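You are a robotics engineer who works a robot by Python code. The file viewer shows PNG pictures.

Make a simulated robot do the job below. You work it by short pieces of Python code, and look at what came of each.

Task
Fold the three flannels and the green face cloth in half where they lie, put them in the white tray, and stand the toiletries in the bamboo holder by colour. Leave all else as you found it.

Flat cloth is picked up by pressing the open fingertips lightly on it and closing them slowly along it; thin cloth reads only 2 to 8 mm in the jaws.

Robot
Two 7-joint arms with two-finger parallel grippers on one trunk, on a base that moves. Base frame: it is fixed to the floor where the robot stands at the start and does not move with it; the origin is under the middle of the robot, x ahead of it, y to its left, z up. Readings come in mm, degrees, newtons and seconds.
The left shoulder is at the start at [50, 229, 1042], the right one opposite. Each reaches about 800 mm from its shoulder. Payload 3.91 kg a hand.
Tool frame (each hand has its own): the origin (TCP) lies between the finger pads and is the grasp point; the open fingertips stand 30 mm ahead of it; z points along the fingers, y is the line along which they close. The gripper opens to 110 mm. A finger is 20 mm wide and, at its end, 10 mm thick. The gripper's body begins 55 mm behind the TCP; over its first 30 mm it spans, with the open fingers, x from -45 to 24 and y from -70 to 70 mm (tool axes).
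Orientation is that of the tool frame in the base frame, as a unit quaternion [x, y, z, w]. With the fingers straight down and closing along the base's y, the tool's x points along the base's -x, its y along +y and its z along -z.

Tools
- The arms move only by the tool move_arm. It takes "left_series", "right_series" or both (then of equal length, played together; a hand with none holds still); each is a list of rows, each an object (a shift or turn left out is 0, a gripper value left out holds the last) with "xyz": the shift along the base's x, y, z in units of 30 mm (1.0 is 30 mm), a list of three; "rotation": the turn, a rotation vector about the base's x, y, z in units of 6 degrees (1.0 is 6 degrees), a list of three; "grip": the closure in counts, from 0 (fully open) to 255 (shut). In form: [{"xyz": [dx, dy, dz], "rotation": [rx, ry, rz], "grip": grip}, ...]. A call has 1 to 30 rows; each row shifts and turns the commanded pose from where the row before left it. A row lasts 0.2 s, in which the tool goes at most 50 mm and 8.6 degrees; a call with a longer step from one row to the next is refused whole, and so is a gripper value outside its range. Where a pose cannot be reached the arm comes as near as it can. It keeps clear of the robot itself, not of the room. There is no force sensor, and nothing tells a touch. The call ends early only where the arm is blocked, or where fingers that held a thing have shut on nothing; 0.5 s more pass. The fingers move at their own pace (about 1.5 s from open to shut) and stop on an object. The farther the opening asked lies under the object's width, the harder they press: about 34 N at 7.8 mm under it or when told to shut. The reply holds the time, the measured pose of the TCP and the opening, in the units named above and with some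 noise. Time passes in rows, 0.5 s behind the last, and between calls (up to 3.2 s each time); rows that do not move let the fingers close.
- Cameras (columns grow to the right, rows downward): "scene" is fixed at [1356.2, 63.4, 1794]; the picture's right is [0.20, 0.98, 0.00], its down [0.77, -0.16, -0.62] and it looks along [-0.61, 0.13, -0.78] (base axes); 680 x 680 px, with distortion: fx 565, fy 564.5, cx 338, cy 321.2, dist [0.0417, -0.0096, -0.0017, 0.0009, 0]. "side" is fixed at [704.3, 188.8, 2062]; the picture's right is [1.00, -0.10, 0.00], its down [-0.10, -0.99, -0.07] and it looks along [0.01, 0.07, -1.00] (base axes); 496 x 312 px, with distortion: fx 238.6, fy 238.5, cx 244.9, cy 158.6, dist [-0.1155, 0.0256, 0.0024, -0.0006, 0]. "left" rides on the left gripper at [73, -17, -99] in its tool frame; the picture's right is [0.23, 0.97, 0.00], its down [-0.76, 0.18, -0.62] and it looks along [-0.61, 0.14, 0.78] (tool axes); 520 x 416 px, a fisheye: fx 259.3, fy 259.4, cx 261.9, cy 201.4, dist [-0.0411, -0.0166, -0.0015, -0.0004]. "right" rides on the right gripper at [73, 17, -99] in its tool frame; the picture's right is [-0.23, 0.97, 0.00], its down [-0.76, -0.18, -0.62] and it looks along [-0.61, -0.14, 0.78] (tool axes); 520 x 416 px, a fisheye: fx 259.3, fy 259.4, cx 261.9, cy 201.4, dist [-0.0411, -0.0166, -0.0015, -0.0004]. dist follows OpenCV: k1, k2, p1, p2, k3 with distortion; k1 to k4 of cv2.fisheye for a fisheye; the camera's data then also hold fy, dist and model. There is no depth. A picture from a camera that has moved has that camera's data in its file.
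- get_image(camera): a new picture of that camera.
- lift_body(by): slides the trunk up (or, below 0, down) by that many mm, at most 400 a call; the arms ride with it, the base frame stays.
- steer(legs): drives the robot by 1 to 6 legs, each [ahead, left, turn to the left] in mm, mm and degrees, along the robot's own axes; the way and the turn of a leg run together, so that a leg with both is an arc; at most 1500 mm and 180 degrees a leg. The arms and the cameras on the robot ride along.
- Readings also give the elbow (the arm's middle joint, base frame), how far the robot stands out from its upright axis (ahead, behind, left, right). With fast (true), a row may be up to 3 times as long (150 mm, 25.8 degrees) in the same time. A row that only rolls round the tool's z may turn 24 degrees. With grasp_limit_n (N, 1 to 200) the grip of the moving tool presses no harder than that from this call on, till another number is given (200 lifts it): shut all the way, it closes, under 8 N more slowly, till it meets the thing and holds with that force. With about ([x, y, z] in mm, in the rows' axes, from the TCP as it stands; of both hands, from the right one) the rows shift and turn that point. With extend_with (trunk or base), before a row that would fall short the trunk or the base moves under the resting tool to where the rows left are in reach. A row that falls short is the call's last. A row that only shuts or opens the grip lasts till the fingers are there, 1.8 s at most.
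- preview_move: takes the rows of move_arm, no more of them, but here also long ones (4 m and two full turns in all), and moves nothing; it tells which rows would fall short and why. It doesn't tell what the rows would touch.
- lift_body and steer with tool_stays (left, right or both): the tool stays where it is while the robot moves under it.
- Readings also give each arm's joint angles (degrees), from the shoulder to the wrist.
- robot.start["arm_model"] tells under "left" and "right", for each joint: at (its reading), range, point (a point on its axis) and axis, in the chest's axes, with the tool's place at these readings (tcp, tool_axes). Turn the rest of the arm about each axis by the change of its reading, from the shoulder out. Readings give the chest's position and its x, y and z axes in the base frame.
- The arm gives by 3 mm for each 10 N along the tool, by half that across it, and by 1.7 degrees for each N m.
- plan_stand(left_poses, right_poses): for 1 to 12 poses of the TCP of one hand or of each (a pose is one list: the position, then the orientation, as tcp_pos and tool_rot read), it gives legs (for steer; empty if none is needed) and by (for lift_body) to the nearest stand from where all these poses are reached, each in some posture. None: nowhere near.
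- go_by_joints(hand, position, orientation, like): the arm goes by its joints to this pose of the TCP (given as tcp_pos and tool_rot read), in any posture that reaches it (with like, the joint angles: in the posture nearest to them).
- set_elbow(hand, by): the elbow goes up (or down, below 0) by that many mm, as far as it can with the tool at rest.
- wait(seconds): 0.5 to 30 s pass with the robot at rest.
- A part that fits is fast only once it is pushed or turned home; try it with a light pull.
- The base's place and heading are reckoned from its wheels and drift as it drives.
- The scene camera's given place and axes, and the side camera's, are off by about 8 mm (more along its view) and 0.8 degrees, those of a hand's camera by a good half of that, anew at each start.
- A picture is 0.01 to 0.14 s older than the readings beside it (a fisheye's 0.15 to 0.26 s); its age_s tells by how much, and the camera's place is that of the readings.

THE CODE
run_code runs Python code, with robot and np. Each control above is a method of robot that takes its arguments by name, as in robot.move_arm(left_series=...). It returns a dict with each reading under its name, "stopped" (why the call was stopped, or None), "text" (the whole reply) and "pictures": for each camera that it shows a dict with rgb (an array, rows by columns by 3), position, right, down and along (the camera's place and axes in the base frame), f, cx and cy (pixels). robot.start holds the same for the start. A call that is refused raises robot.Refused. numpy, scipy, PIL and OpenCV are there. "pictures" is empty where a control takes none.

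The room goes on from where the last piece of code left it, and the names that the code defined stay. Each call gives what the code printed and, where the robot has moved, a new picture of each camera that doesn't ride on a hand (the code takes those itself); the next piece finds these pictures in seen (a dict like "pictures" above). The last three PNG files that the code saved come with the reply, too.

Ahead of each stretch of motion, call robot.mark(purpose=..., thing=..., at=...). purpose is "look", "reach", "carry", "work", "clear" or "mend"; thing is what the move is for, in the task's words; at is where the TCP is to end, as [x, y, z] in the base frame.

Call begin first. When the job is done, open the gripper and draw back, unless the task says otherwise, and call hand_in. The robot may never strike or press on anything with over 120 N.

Request:
begin()

```text
The code runs in /workdir/runs/start0.
time_s: 0.0
left_tcp_pos: [271.0, 373.9, 1056.7]
left_tool_rot: [0.004, 1.0, 0.001, 0.001]
left_gripper_width: 110.0
left_joint angles: [25.1, 121.6, 0.5, 121.3, 129.2, -97.0, 26.3]
left_elbow: [-0.7, 492.9, 1197.0]
right_tcp_pos: [281.8, 54.5, 1155.2]
right_tool_rot: [0.0, 1.0, 0.001, 0.004]
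right_gripper_width: 110.0
right_joint angles: [142.2, 5.4, -89.3, 85.7, -38.6, 97.9, -95.5]
right_elbow: [239.9, -238.0, 1287.0]
trunk travel left (down, up): [-262.0, 241.0]
robot x, y, heading: [-2.0, 1.0, 0.3]
stands out: [330.0, 300.0, 570.0, 300.0]
chest position: [-0.1, 0.0, 1041.8]
chest axes: [[1.0, 0.0, 0.0], [0.0, 1.0, 0.0], [0.0, 0.0, 1.0]]
at 0 s; pictures: scene, side
```

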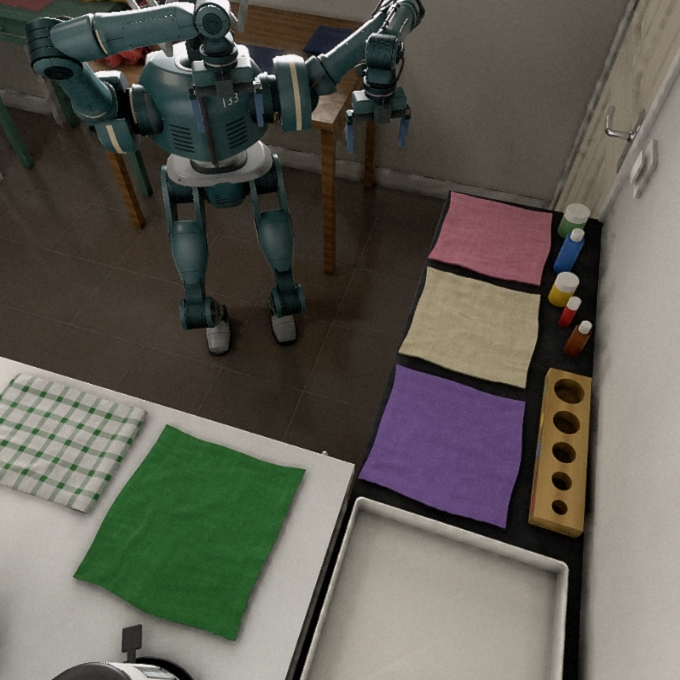

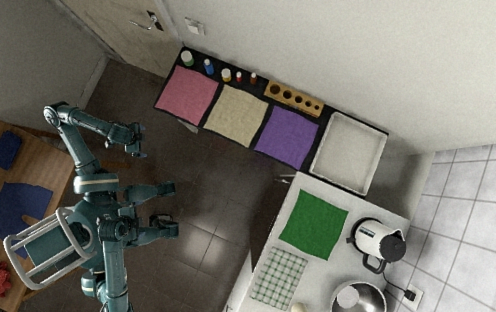

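```python
import numpy as np, cv2, json
from PIL import Image
print(robot.start.keys())
for k,v in robot.start.items():
    if k not in('pictures','text'): print(k,v)
P=robot.start['pictures']
for c in P:
    print(c,{k:v for k,v in P[c].items() if k!='rgb'})
def save(rgb,name,box=None,s=2):
    im=Image.fromarray(np.asarray(rgb).astype(np.uint8))
    if box: im=im.crop(box)
    im=im.resize((int(im.width*s),int(im.height*s)),Image.BICUBIC)
    im.save(name)
save(P['scene']['rgb'],'a.png',(340,160,680,560),3.5)
save(P['side']['rgb'],'b.png',(130,20,450,312),4)
save(P['scene']['rgb'],'c.png',None,2)
```

```text
dict_keys(['stopped', 'text', 'time_s', 'left_tcp_pos', 'left_tool_rot', 'left_gripper_width', 'left_joint angles', 'left_elbow', 'right_tcp_pos', 'right_tool_rot', 'right_gripper_width', 'right_joint angles', 'right_elbow', 'trunk travel left (down, up)', 'robot x, y, heading', 'stands out', 'chest position', 'chest axes', 'pictures', 'arm_model'])
stopped None
time_s 0.0
left_tcp_pos [271.0, 373.9, 1056.7]
left_tool_rot [0.004, 1.0, 0.001, 0.001]
left_gripper_width 110.0
left_joint angles [25.1, 121.6, 0.5, 121.3, 129.2, -97.0, 26.3]
left_elbow [-0.7, 492.9, 1197.0]
right_tcp_pos [281.8, 54.5, 1155.2]
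right_tool_rot [0.0, 1.0, 0.001, 0.004]
right_gripper_width 110.0
right_joint angles [142.2, 5.4, -89.3, 85.7, -38.6, 97.9, -95.5]
right_elbow [239.9, -238.0, 1287.0]
trunk travel left (down, up) [-262.0, 241.0]
robot x, y, heading [-2.0, 1.0, 0.3]
stands out [330.0, 300.0, 570.0, 300.0]
chest position [-0.1, 0.0, 1041.8]
chest axes [[1.0, 0.0, 0.0], [0.0, 1.0, 0.0], [0.0, 0.0, 1.0]]
arm_model {'left': {'at': [25.09, 121.55, 0.53, 121.3, 129.17, -97.03, 26.27], 'range': [[-66.0, 170.0], [-23.0, 147.0], [-147.0, 147.0], [2.0, 144.0], [-164.0, 164.0], [-115.0, 115.0], [-172.0, 172.0]], 'point': [[50.0, 164.6, 0.0], [50.0, 229.0, 0.0], [29.4, 308.3, 44.1], [-0.7, 493.1, 155.5], [89.9, 464.7, 179.8], [270.7, 373.5, 204.8], [270.8, 373.7, 149.8]], 'axis': [[0.0, -1.0, 0.0], [0.9057, 0.0, 0.424], [0.2219, -0.8522, -0.4739], [0.3697, 0.5233, -0.7678], [-0.8862, 0.4468, -0.1222], [-0.4499, -0.8931, -0.0027], [-0.001, -0.0025, 1.0]], 'slides': [False, False, False, False, False, False, False], 'tcp': [270.9, 374.0, 14.8], 'tool_axes': [[-1.0, 0.0082, -0.001], [0.0081, 1.0, 0.0025], [0.001, 0.0025, -1.0]]}, 'right': {'at': [142.23, 5.38, -89.3, 85.73, -38.64, 97.91, -95.45], 'range': [[-66.0, 170.0], [-23.0, 147.0], [-147.0, 147.0], [2.0, 144.0], [-164.0, 164.0], [-115.0, 115.0], [-172.0, 172.0]], 'point': [[50.0, -164.6, 0.0], [50.0, -229.0, 0.0], [106.7, -237.7, 73.2], [240.0, -238.2, 245.6], [261.0, -146.9, 274.6], [280.0, 54.2, 303.2], [280.5, 54.3, 248.2]], 'axis': [[0.0, -1.0, 0.0], [0.7905, 0.0, -0.6125], [0.6098, -0.0938, 0.787], [-0.7911, -0.0122, 0.6115], [0.093, 0.9858, 0.14], [-0.9954, 0.0952, -0.0086], [0.0088, 0.0016, -1.0]], 'slides': [False, False, False, False, False, False, False], 'tcp': [281.7, 54.5, 113.2], 'tool_axes': [[-1.0, 0.0002, -0.0088], [0.0002, 1.0,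 0.0016], [0.0088, 0.0016, -1.0]]}}
scene {'position': array([1356.2,   63.4, 1794. ]), 'right': array([0.2028, 0.9792, 0.    ]), 'down': array([ 0.7674, -0.1589, -0.6212]), 'along': array([-0.6083,  0.126 , -0.7837]), 'f': 565.0, 'cx': 338.0, 'cy': 321.2, 'fy': 564.5, 'dist': array([ 0.0417, -0.0096, -0.0017,  0.0009,  0.    ]), 'model': 'radial', 'age_s': 0.081}
right {'position': array([ 207.9,   71.4, 1252.8]), 'right': array([0.2249, 0.9744, 0.0024]), 'down': array([ 0.7559, -0.176 ,  0.6306]), 'along': array([ 0.6149, -0.1401, -0.7761]), 'f': 259.3, 'cx': 261.9, 'cy': 201.4, 'fy': 259.4, 'dist': array([-0.0411, -0.0166, -0.0015, -0.0004]), 'model': 'fisheye', 'age_s': 0.238}
left {'position': array([ 196.6,  357.4, 1155.7]), 'right': array([-2.217e-01,  9.752e-01,  9.000e-04]), 'down': array([0.7613, 0.1725, 0.625 ]), 'along': array([ 0.6093,  0.1392, -0.7806]), 'f': 259.3, 'cx': 261.9, 'cy': 201.4, 'fy': 259.4, 'dist': array([-0.0411, -0.0166, -0.0015, -0.0004]), 'model': 'fisheye', 'age_s': 0.212}
side {'position': array([ 704.3,  188.8, 2062. ]), 'right': array([ 0.9954, -0.0955,  0.    ]), 'down': array([-0.0953, -0.9932, -0.0667]), 'along': array([ 0.0064,  0.0664, -0.9978]), 'f': 238.6, 'cx': 244.9, 'cy': 158.6, 'fy': 238.5, 'dist': array([-0.1155,  0.0256,  0.0024, -0.0006,  0.    ]), 'model': 'radial', 'age_s': 0.114}
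at 0 s; pictures: a.png, b.png, c.png
```

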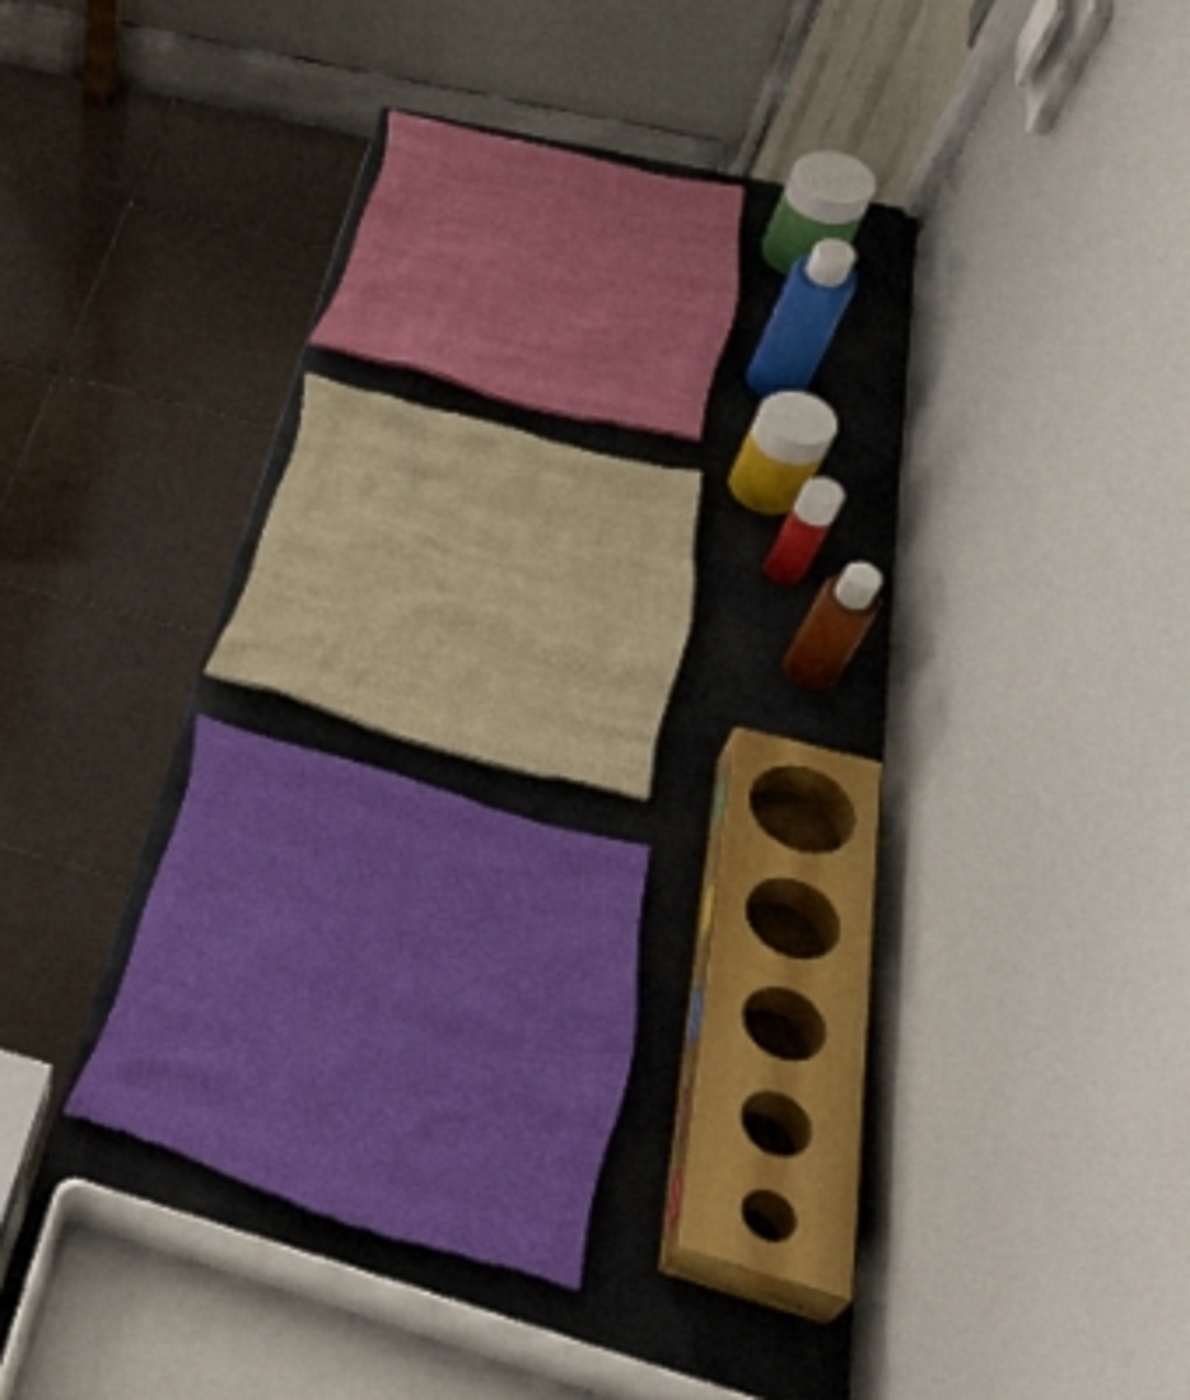

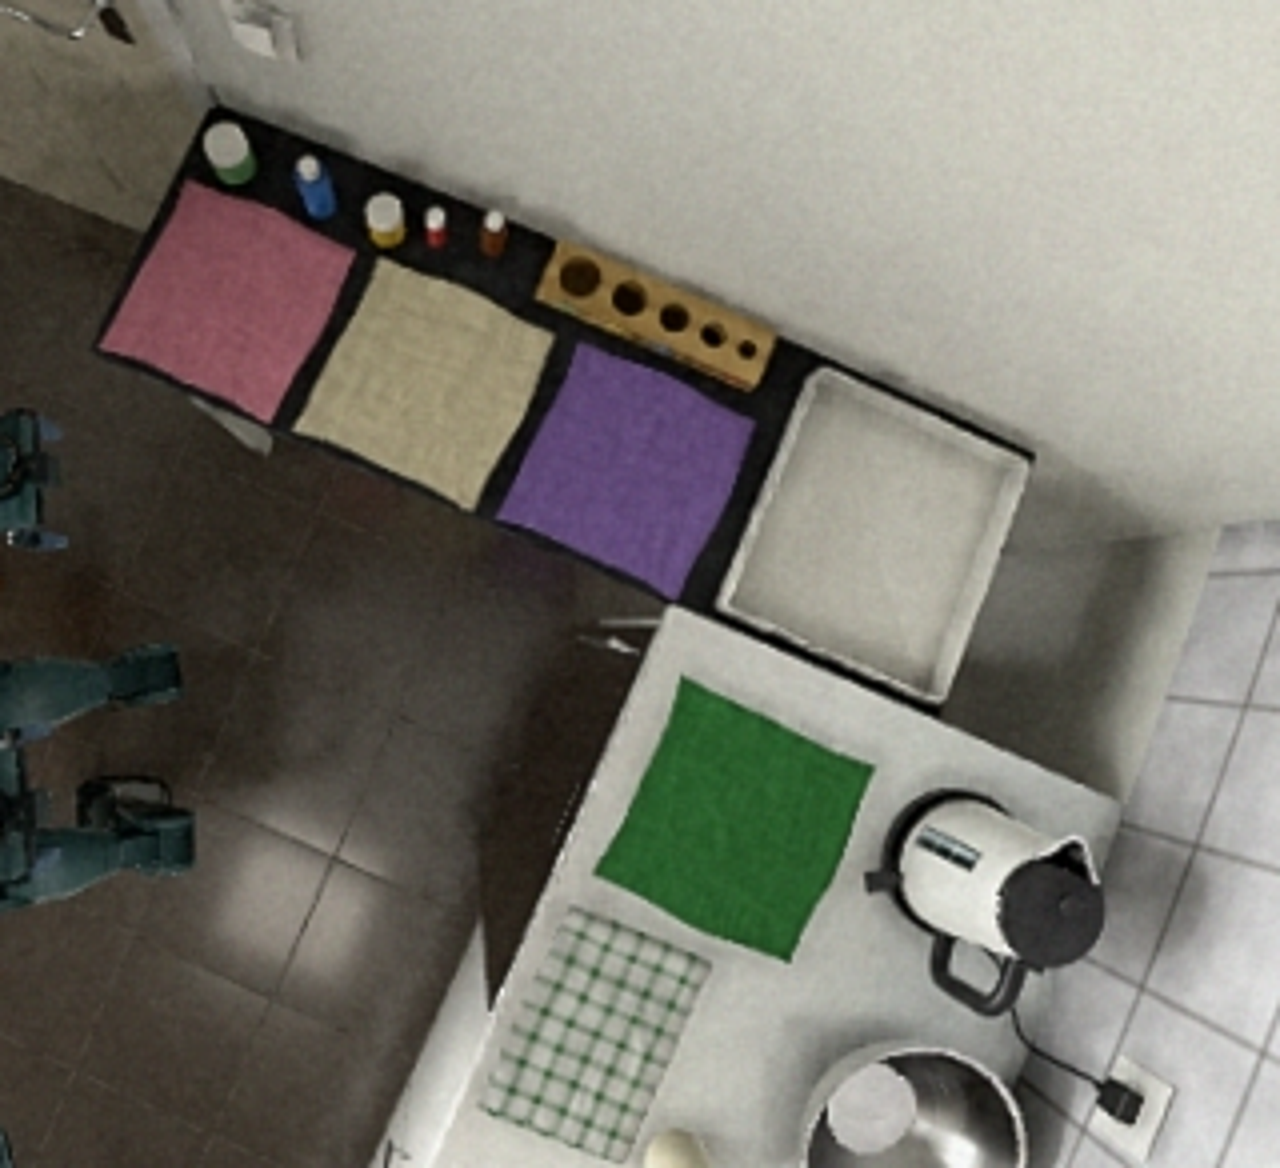

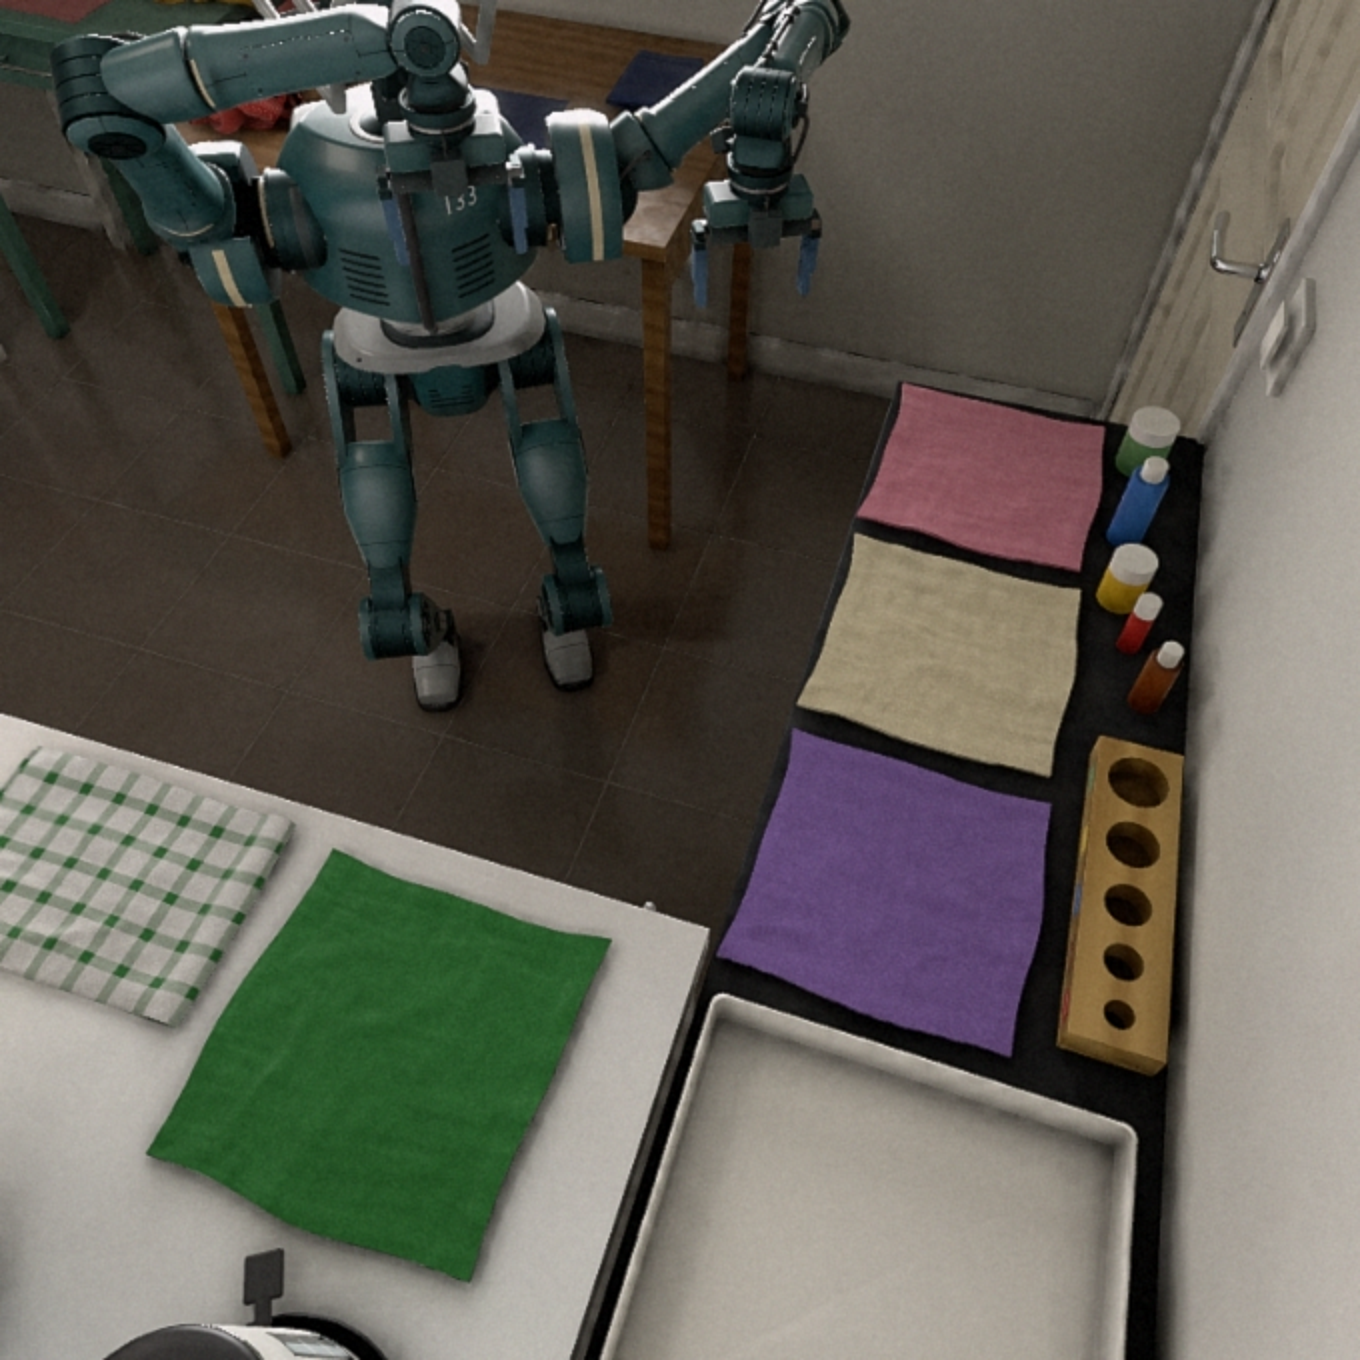

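```python
save(P['left']['rgb'],'a.png',None,2.5)
save(P['right']['rgb'],'b.png',None,2.5)
save(P['side']['rgb'],'c.png',None,3)
def Kmat(c): return np.array([[c['f'],0,c['cx']],[0,c.get('fy',c['f']),c['cy']],[0,0,1.]])
def Rcam(c): return np.array([c['right'],c['down'],c['along']],float)
def ray(c,uv):
    p=np.array(uv,float).reshape(-1,1,2)
    if c['model']=='fisheye': n=cv2.fisheye.undistortPoints(p,Kmat(c),np.array(c['dist'],float))
    else: n=cv2.undistortPointsIter(p,Kmat(c),np.array(c['dist'],float),None,None,(3,50,1e-9))
    n=n.reshape(-1,2); d=np.c_[n,np.ones(len(n))]@Rcam(c)
    d/=np.linalg.norm(d,axis=1)[:,None]
    return d if np.ndim(uv)>1 else d[0]
def proj(c,X):
    X2=np.array(X,float).reshape(-1,3); q=(X2-np.array(c['position']))@Rcam(c).T
    if c['model']=='fisheye':
        r=np.hypot(q[:,0],q[:,1]); th=np.arctan2(r,q[:,2]); k=c['dist']
        td=th*(1+k[0]*th**2+k[1]*th**4+k[2]*th**6+k[3]*th**8)
        s=td/np.maximum(r,1e-9)
        uv=np.c_[c['f']*q[:,0]*s+c['cx'],c['fy']*q[:,1]*s+c['cy']]
    else:
        uv=cv2.projectPoints(q.reshape(-1,1,3),np.zeros(3),np.zeros(3),Kmat(c),np.array(c['dist'],float))[0].reshape(-1,2)
    return uv if np.ndim(X)>1 else uv[0]
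def onz(c,uv,z):
    d=ray(c,uv); p=np.array(c['position'],float)
    if d.ndim==1: return p+d*(z-p[2])/d[2]
    return p+d*((z-p[2])/d[:,2])[:,None]
def tri(obs):
    A=np.zeros((3,3));b=np.zeros(3);L=[]
    for c,uv in obs:
        d=ray(c,uv);p=np.array(c['position'],float);M=np.eye(3)-np.outer(d,d);A+=M;b+=M@p;L.append((M,p))
    X=np.linalg.solve(A,b)
    return X,[float(np.linalg.norm(M@(X-p))) for M,p in L]
sc,sd=P['scene'],P['side']
A=lambda u,v:(340+(u+.5)/3.5-.5,160+(v+.5)/3.5-.5)
B=lambda u,v:(130+(u+.5)/4-.5,20+(v+.5)/4-.5)
C=lambda u,v:((u+.5)/2-.5,(v+.5)/2-.5)
pts={'pinkFL':(A(389,110),B(102,345)),'pinkBL':(A(744,186),B(188,181)),'pinkBR':(A(700,438),B(356,251)),'pinkFR':(A(310,344),B(270,422)),
'beiFL':(A(307,374),B(294,428)),'beiBL':(A(701,472),B(380,258)),'beiBR':(A(647,798),B(555,334)),'beiFR':(A(206,673),B(470,508)),
'purFL':(A(198,714),B(497,516)),'purBL':(A(649,846),B(578,343)),'purBR':(A(579,1289),B(755,423)),'purFR':(A(64,1111),B(676,597)),
'g1':(C(333,850),B(595,873)),'g2':(C(611,940),B(682,676)),'g3':(C(470,1281),B(875,767)),'g4':(C(147,1153),B(791,962)),
'wcorner':(C(709,929),B(671,604)),
'h1':(A(802,808),B(579,276)),'h2':(A(792,918),B(629,298)),'h3':(A(784,1023),B(674,317)),'h4':(A(776,1123),B(713,334)),'h5':(A(768,1216),B(747,349)),
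'green':(A(829,178),B(226,143)),'blue':(A(833,254),B(307,164)),'yellow':(A(799,418),B(384,211)),'red':(A(822,493),B(435,215)),'brown':(A(861,575),B(495,219)),
'trayFL':(A(68,1184),B(719,604)),'trayBL':(C(1135,1130),B(818,369)),'cBL':(A(918,212),B(217,104))}
T={}
for k,(a,b) in pts.items():
    X,e=tri([(sc,a),(sd,b)]);T[k]=X;print(k,X.round(0),np.round(e,1))
```

```text
pinkFL [268. 589. 856.] [3. 3.]
pinkBL [394. 808. 850.] [1.1 1.1]
pinkBR [611. 682. 847.] [3.5 3.5]
pinkFR [482. 463. 850.] [3.3 3.3]
beiFL [513. 450. 856.] [3.4 3.4]
beiBL [643. 667. 853.] [3.4 3.4]
beiBR [860. 541. 851.] [5.4 5.4]
beiFR [728. 325. 851.] [4.9 4.9]
purFL [761. 310. 860.] [4.9 4.9]
purBL [889. 528. 852.] [3.8 3.8]
purBR [1106.  400.  855.] [5.7 5.7]
purFR [976. 184. 861.] [6.9 6.9]
g1 [ 835. -131.  910.] [2.1 2.1]
g2 [964.  92. 906.] [2.9 2.9]
g3 [1189.  -42.  915.] [3.2 3.2]
g4 [1061. -262.  921.] [1.9 1.9]
wcorner [964. 178. 887.] [5. 5.]
h1 [895. 607. 877.] [5.9 5.9]
h2 [956. 572. 878.] [6. 6.]
h3 [1010.  541.  880.] [6.4 6.4]
h4 [1058.  514.  880.] [6.7 6.7]
h5 [1099.  490.  881.] [7. 7.]
green [461. 821. 911.] [3.5 3.5]
blue [568. 758. 952.] [4.3 4.3]
yellow [656. 708. 907.] [3.2 3.2]
red [719. 691. 914.] [4.9 4.9]
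brown [792. 671. 933.] [4.4 4.4]
trayFL [1023.  172.  890.] [4.8 4.8]
trayBL [1185.  457.  891.] [5.2 5.2]
cBL [438. 921. 842.] [1.2 1.2]
at 0 s; pictures: a.png, b.png, c.png
```

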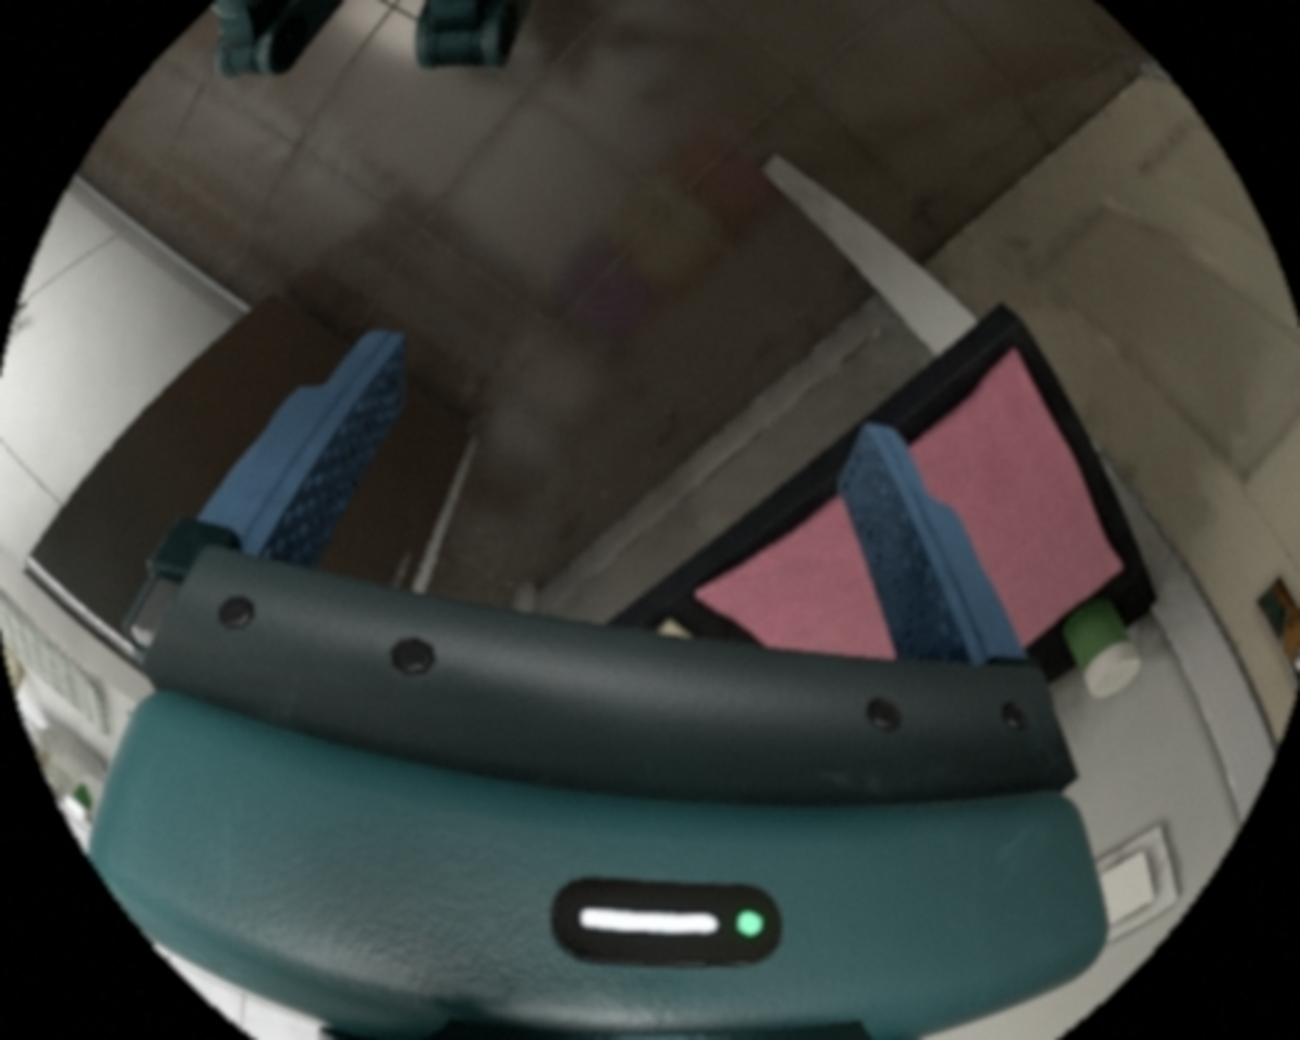

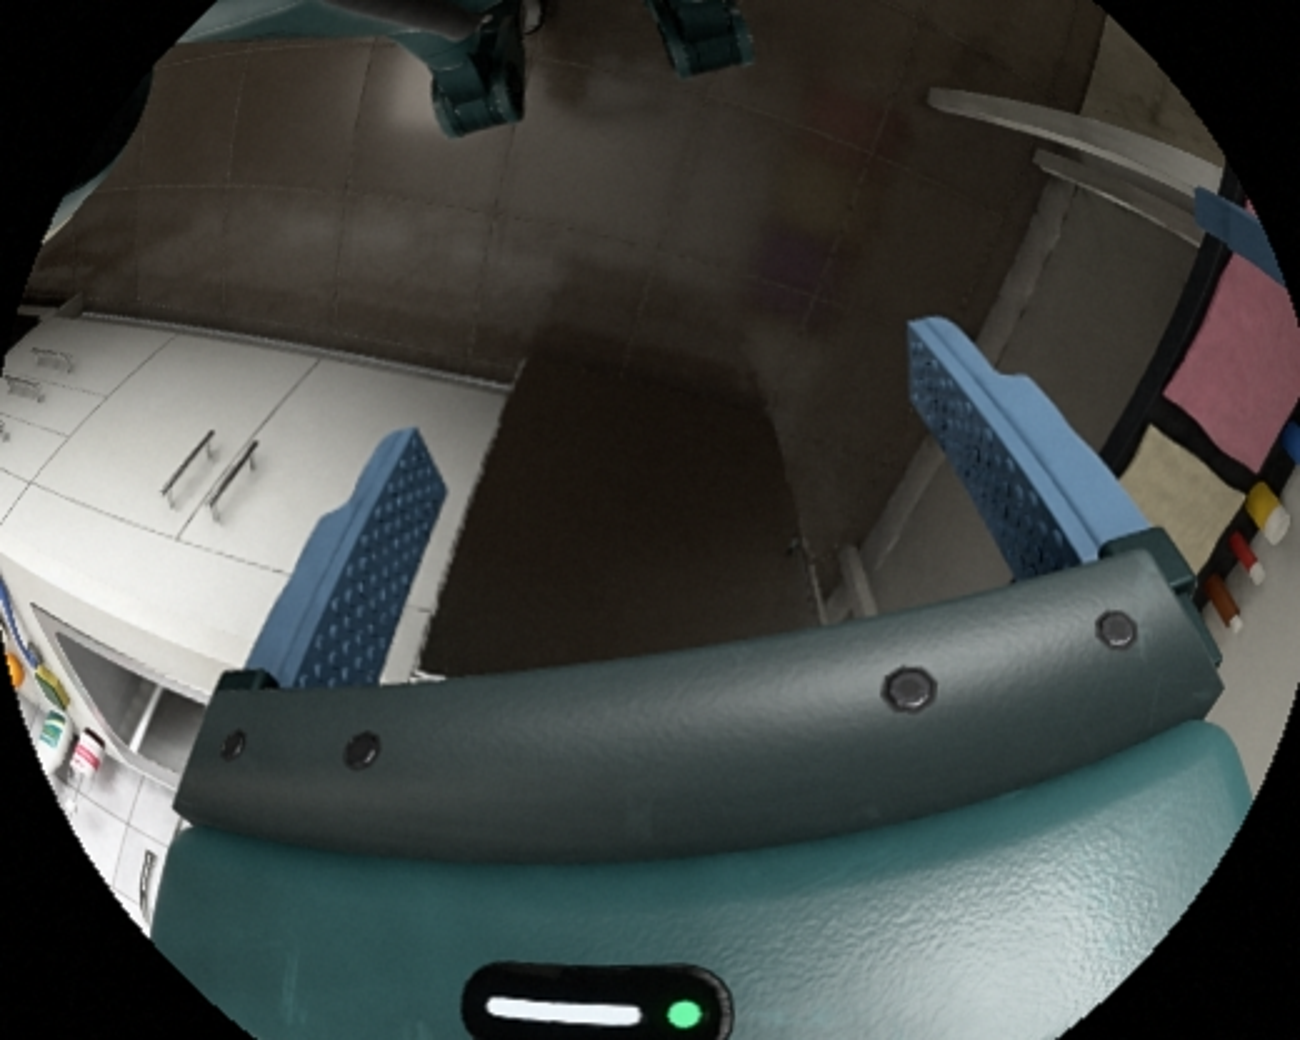

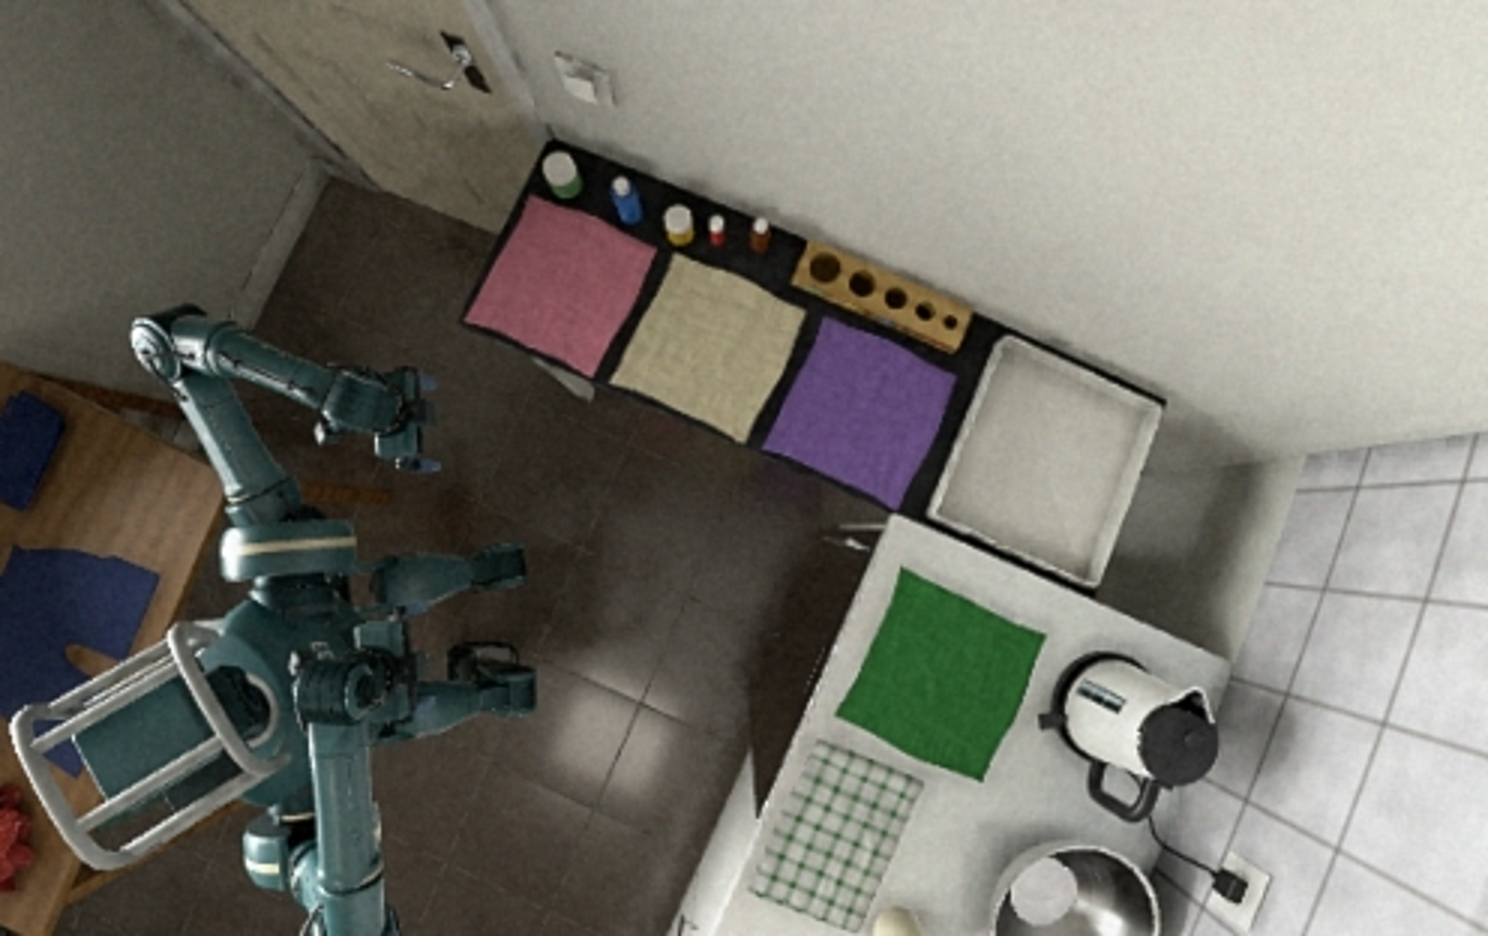

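```python
from scipy.spatial.transform import Rotation as Rot
from scipy.optimize import least_squares
d=T['purFR']-T['pinkFL']; print(np.degrees(np.arctan2(d[1],d[0])))
d=T['h5']-T['h1']; print(np.degrees(np.arctan2(d[1],d[0])))
d=T['purBR']-T['pinkBL']; print(np.degrees(np.arctan2(d[1],d[0])))
ANG=-30.0
RW=Rot.from_euler('z',ANG,degrees=True).as_matrix()  # room->base
toR=lambda X:np.array(X,float)@RW
toB=lambda U:np.array(U,float)@RW.T
for k,X in T.items(): print(k,toR(X).round(0))
S3=lambda u,v:((u+.5)/3-.5,(v+.5)/3-.5)
H=lambda u,v:((u+.5)/2.5-.5,(v+.5)/2.5-.5)
lc,rc=P['left'],P['right']
print('knee L',tri([(sc,C(577,600)),(sd,S3(512,565))]))
print('knee R',tri([(sc,C(390,630)),(sd,S3(522,692))]))
print('leg foot',toR(onz(sd,B(270,450),0)),toR(onz(lc,H(770,162),0)),toR(onz(rc,H(930,97),0)))
print('room corner',toR(onz(sd,S3(330,180),0)))
print('wood table corner',[ (toR(x[0]),x[1]) for x in [tri([(sc,C(660,247)),(sd,S3(240,485))])]])
print('wood leg',toR(onz(sc,C(660,545),0)),toR(onz(sd,S3(390,495),0)))
print('cabinet foot',toR(onz(rc,H(515,388),0)),toR(onz(rc,H(80,315),0)),toR(onz(rc,H(760,400),0)),toR(onz(rc,H(530,355),0)))
for k,uv in {'pinkFL':H(1016,347),'pinkBL':H(1124,568),'pinkFR':H(694,594)}.items():
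    a,b=pts[k]
    X,e=tri([(sc,a),(sd,b),(lc,uv)]);print(k,toR(X).round(1),np.round(e,1))
def ortho(c,z,u0,u1,v0,v1,s=1.0,grid=50):
    us=np.arange(u0,u1,1/s);vs=np.arange(v1,v0,-1/s)
    U,V=np.meshgrid(us,vs);X=toB(np.c_[U.ravel(),V.ravel(),np.full(U.size,z)])
    uv=proj(c,X).astype(np.float32).reshape(*U.shape,2)
    im=cv2.remap(np.ascontiguousarray(c['rgb']).astype(np.uint8),uv[...,0],uv[...,1],cv2.INTER_CUBIC)
    if grid:
        ov=im.copy()
        for u in range(int(np.ceil(u0/grid))*grid,int(u1),grid):
            x=int(round((u-u0)*s));cv2.line(ov,(x,0),(x,im.shape[0]),(0,255,255),1)
        for v in range(int(np.ceil(v0/grid))*grid,int(v1),grid):
            y=int(round((v1-v)*s));cv2.line(ov,(0,y),(im.shape[1],y),(0,255,255),1)
        im=cv2.addWeighted(ov,0.25,im,0.75,0)
        for u in range(int(np.ceil(u0/grid))*grid,int(u1),grid):
            cv2.putText(im,str(u),(int((u-u0)*s)+2,12),0,0.4,(255,255,0),1)
        for v in range(int(np.ceil(v0/grid))*grid,int(v1),grid):
            cv2.putText(im,str(v),(2,int((v1-v)*s)-2),0,0.4,(255,255,0),1)
    return im
Image.fromarray(ortho(sc,852,-150,1200,550,1080,1.2)).save('a.png')
Image.fromarray(ortho(sd,852,-150,1200,550,1080,1.2)).save('b.png')
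Image.fromarray(ortho(sd,910,-700,1400,-500,1100,0.7,100)).save('c.png')
```

```text
-29.719056683486187
-29.804551880386324
-29.851424155644033
pinkFL [-62. 644. 856.]
pinkBL [-63. 897. 850.]
pinkBR [188. 897. 847.]
pinkFR [186. 642. 850.]
beiFL [219. 647. 856.]
beiBL [223. 899. 853.]
beiBR [474. 898. 851.]
beiFR [468. 645. 851.]
purFL [504. 649. 860.]
purBL [506. 901. 852.]
purBR [758. 899. 855.]
purFR [754. 648. 861.]
g1 [789. 304. 910.]
g2 [789. 562. 906.]
g3 [1051.  558.  915.]
g4 [1050.  303.  921.]
wcorner [745. 636. 887.]
h1 [472. 974. 877.]
h2 [542. 973. 878.]
h3 [605. 974. 880.]
h4 [659. 974. 880.]
h5 [707. 974. 881.]
green [-11. 941. 911.]
blue [113. 940. 952.]
yellow [214. 941. 907.]
red [277. 958. 914.]
brown [350. 977. 933.]
trayFL [800. 661. 890.]
trayBL [798. 988. 891.]
cBL [ -81. 1017.  842.]
knee L (array([187.44189727, 145.15349026, 438.28026898]), [0.005115061860931943, 0.005115061860999519])
knee R (array([ 182.16376971, -146.52430236,  429.22131218]), [0.8960543792181493, 0.896054379218131])
leg foot [-20.12965253 679.35618572   0.        ] [-31.51356977 661.94103081   0.        ] [-21.91994422 680.32026084   0.        ]
room corner [-1097.39975063   967.41729475     0.        ]
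wood table corner [(array([-375.78929921,  195.94224353,  772.42300148]), [6.778003691760655, 6.778003691760596])]
wood leg [-454.10886914  167.1444892     0.        ] [-450.29248758  168.6355989     0.        ]
cabinet foot [888.68800947  68.67773171   0.        ] [  923.98099417 -1356.07208542     0.        ] [761.01956185 602.39912448   0.        ] [798.81930147  85.56027826   0.        ]
pinkFL [-57.2 643.  859.6] [1.9 5.  3.5]
pinkBL [-51.6 894.4 862.7] [3.7 4.9 2.6]
pinkFR [196.2 639.8 863.9] [3.7 8.2 5.7]
at 0 s; pictures: a.png, b.png, c.png
```

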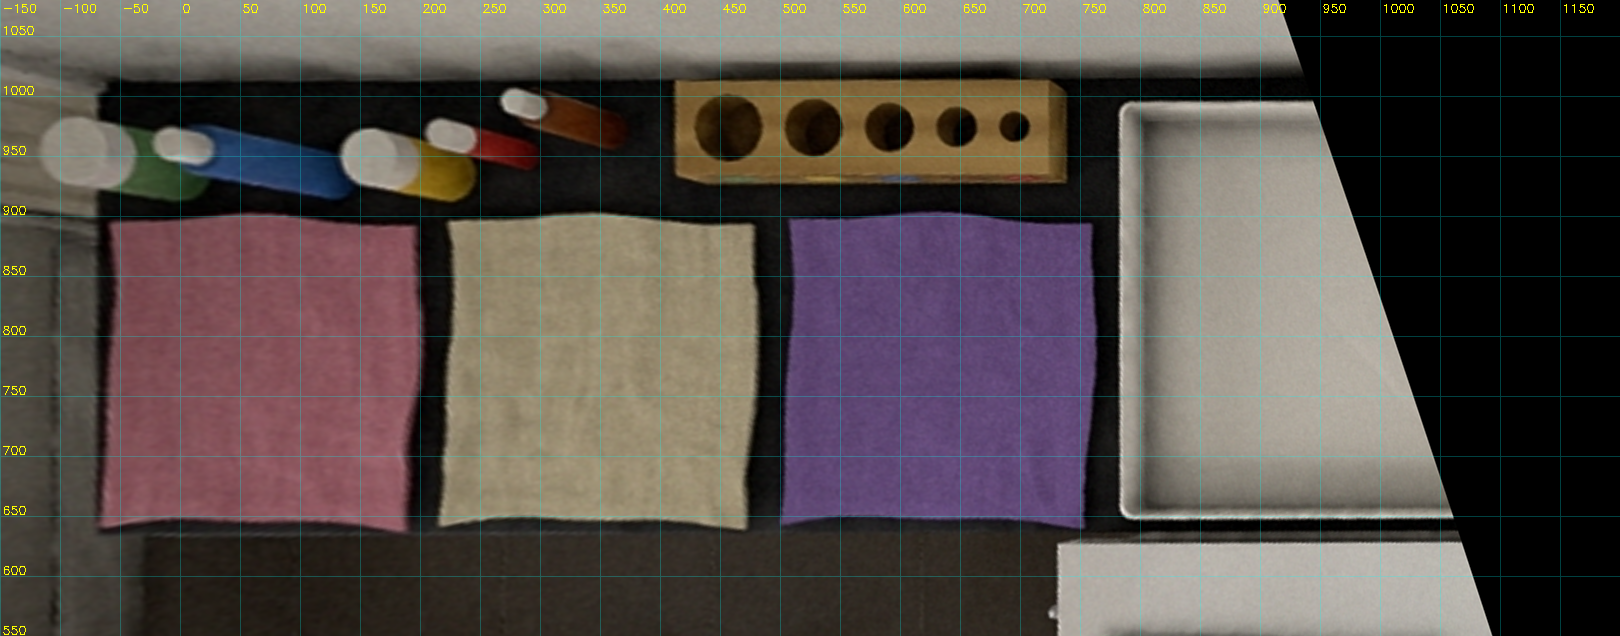

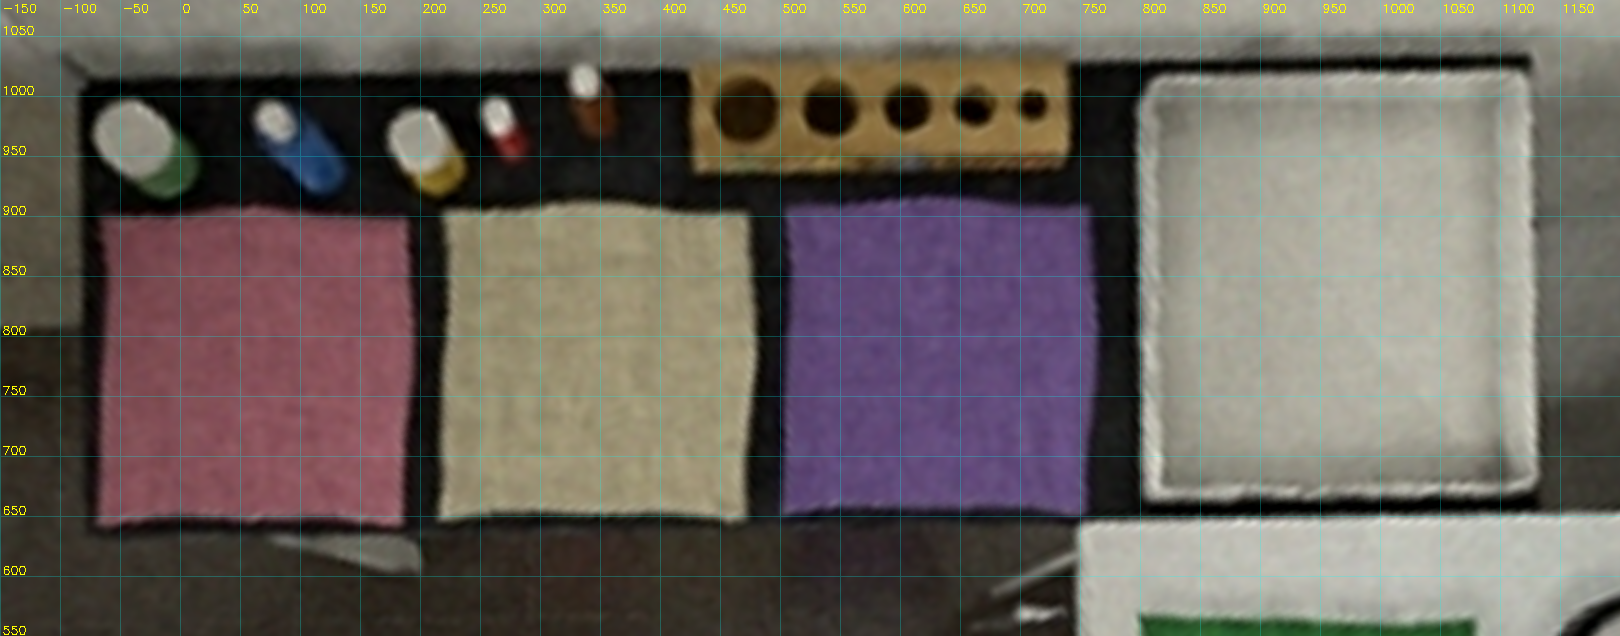

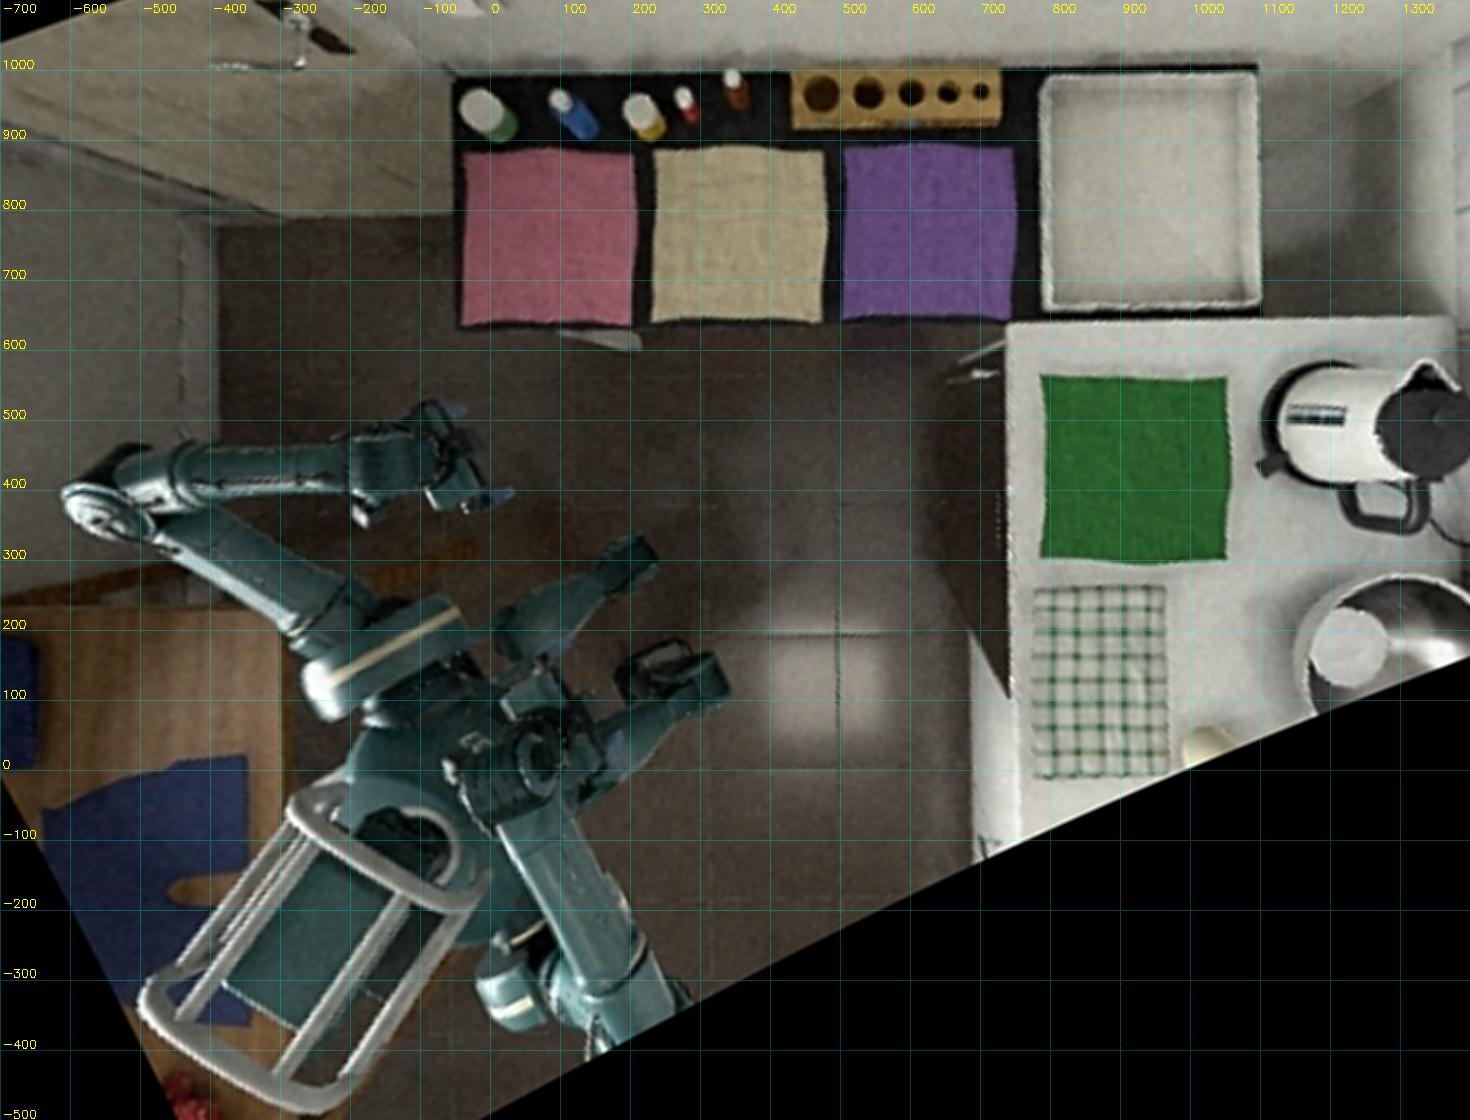

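```python
def img(cam):
    r=robot.get_image(camera=cam); return r['pictures'][cam]
def avg(cam,n=6):
    L=[img(cam) for _ in range(n)]
    c=dict(L[0]); c['rgbf']=np.mean([l['rgb'].astype(np.float32) for l in L],0); c['rgb']=c['rgbf'].round().astype(np.uint8)
    for k in('position',): c[k]=np.mean([l[k] for l in L],0)
    return c
sc0=avg('scene',8); sd0=avg('side',8)
r=robot.get_image(camera='scene'); print(r.keys(), r['text'])
im=ortho(sc0,910,740,1110,260,610,3.5,0).astype(float)
g=im[...,1]; g=np.clip((g-60)*4,0,255)
Image.fromarray(g.astype(np.uint8)).save('a.png')
save(np.clip(sc0['rgbf']*1.8,0,255),'b.png',(510,360,600,545),7)
save(sc0['rgb'],'c.png',(60,0,240,130),6)
# rail corners in tool frame
def toolcam(side):
    s=-1 if side=='left' else 1
    c=dict(P[side]); q=robot.start[side+'_tool_rot'];R=Rot.from_quat(q).as_matrix();p=np.array(robot.start[side+'_tcp_pos'])
    c['position']=(c['position']-p)@R
    for k in('right','down','along'): c[k]=c[k]@R
    return c
tl=toolcam('left');tr=toolcam('right')
print(tl['position'],tl['along'],tr['position'])
for uv in [(205,548),(145,665),(1040,665),(1077,775),(140,700),(90,850),(1065,795),(1108,930)]:
    d=ray(tl,H(*uv));print(uv,(tl['position']+d*(24-tl['position'][0])/d[0]).round(1))
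for uv in [(403,333),(403,395),(372,333),(868,424),(838,480),(893,428)]:
    print(uv,onz(tl,H(*uv),30).round(1))
```

```text
dict_keys(['stopped', 'text', 'taken', 'pictures']) taken
[ 74.06823537 -16.89569108 -99.18186393] [-0.6066105   0.14250094  0.78209761] [ 73.11698371  17.09575407 -98.15407218]
(205, 548) [ 24.  -56.4 -57.2]
(145, 665) [ 24.  -55.7 -74.1]
(1040, 665) [ 24.   49.5 -54.5]
(1077, 775) [ 24.   48.5 -72.9]
(140, 700) [ 24.  -54.4 -78. ]
(90, 850) [ 24.  -54.2 -95.7]
(1065, 795) [ 24.   44.8 -75.5]
(1108, 930) [ 24.   46.6 -95.7]
(403, 333) [  9.  -60.4  30. ]
(403, 395) [ -7.5 -59.8  30. ]
(372, 333) [  7.9 -68.3  30. ]
(868, 424) [ 9.9 51.  30. ]
(838, 480) [-7.7 50.1 30. ]
(893, 428) [10.6 57.9 30. ]
at 0 s; pictures: a.png, b.png, c.png
```

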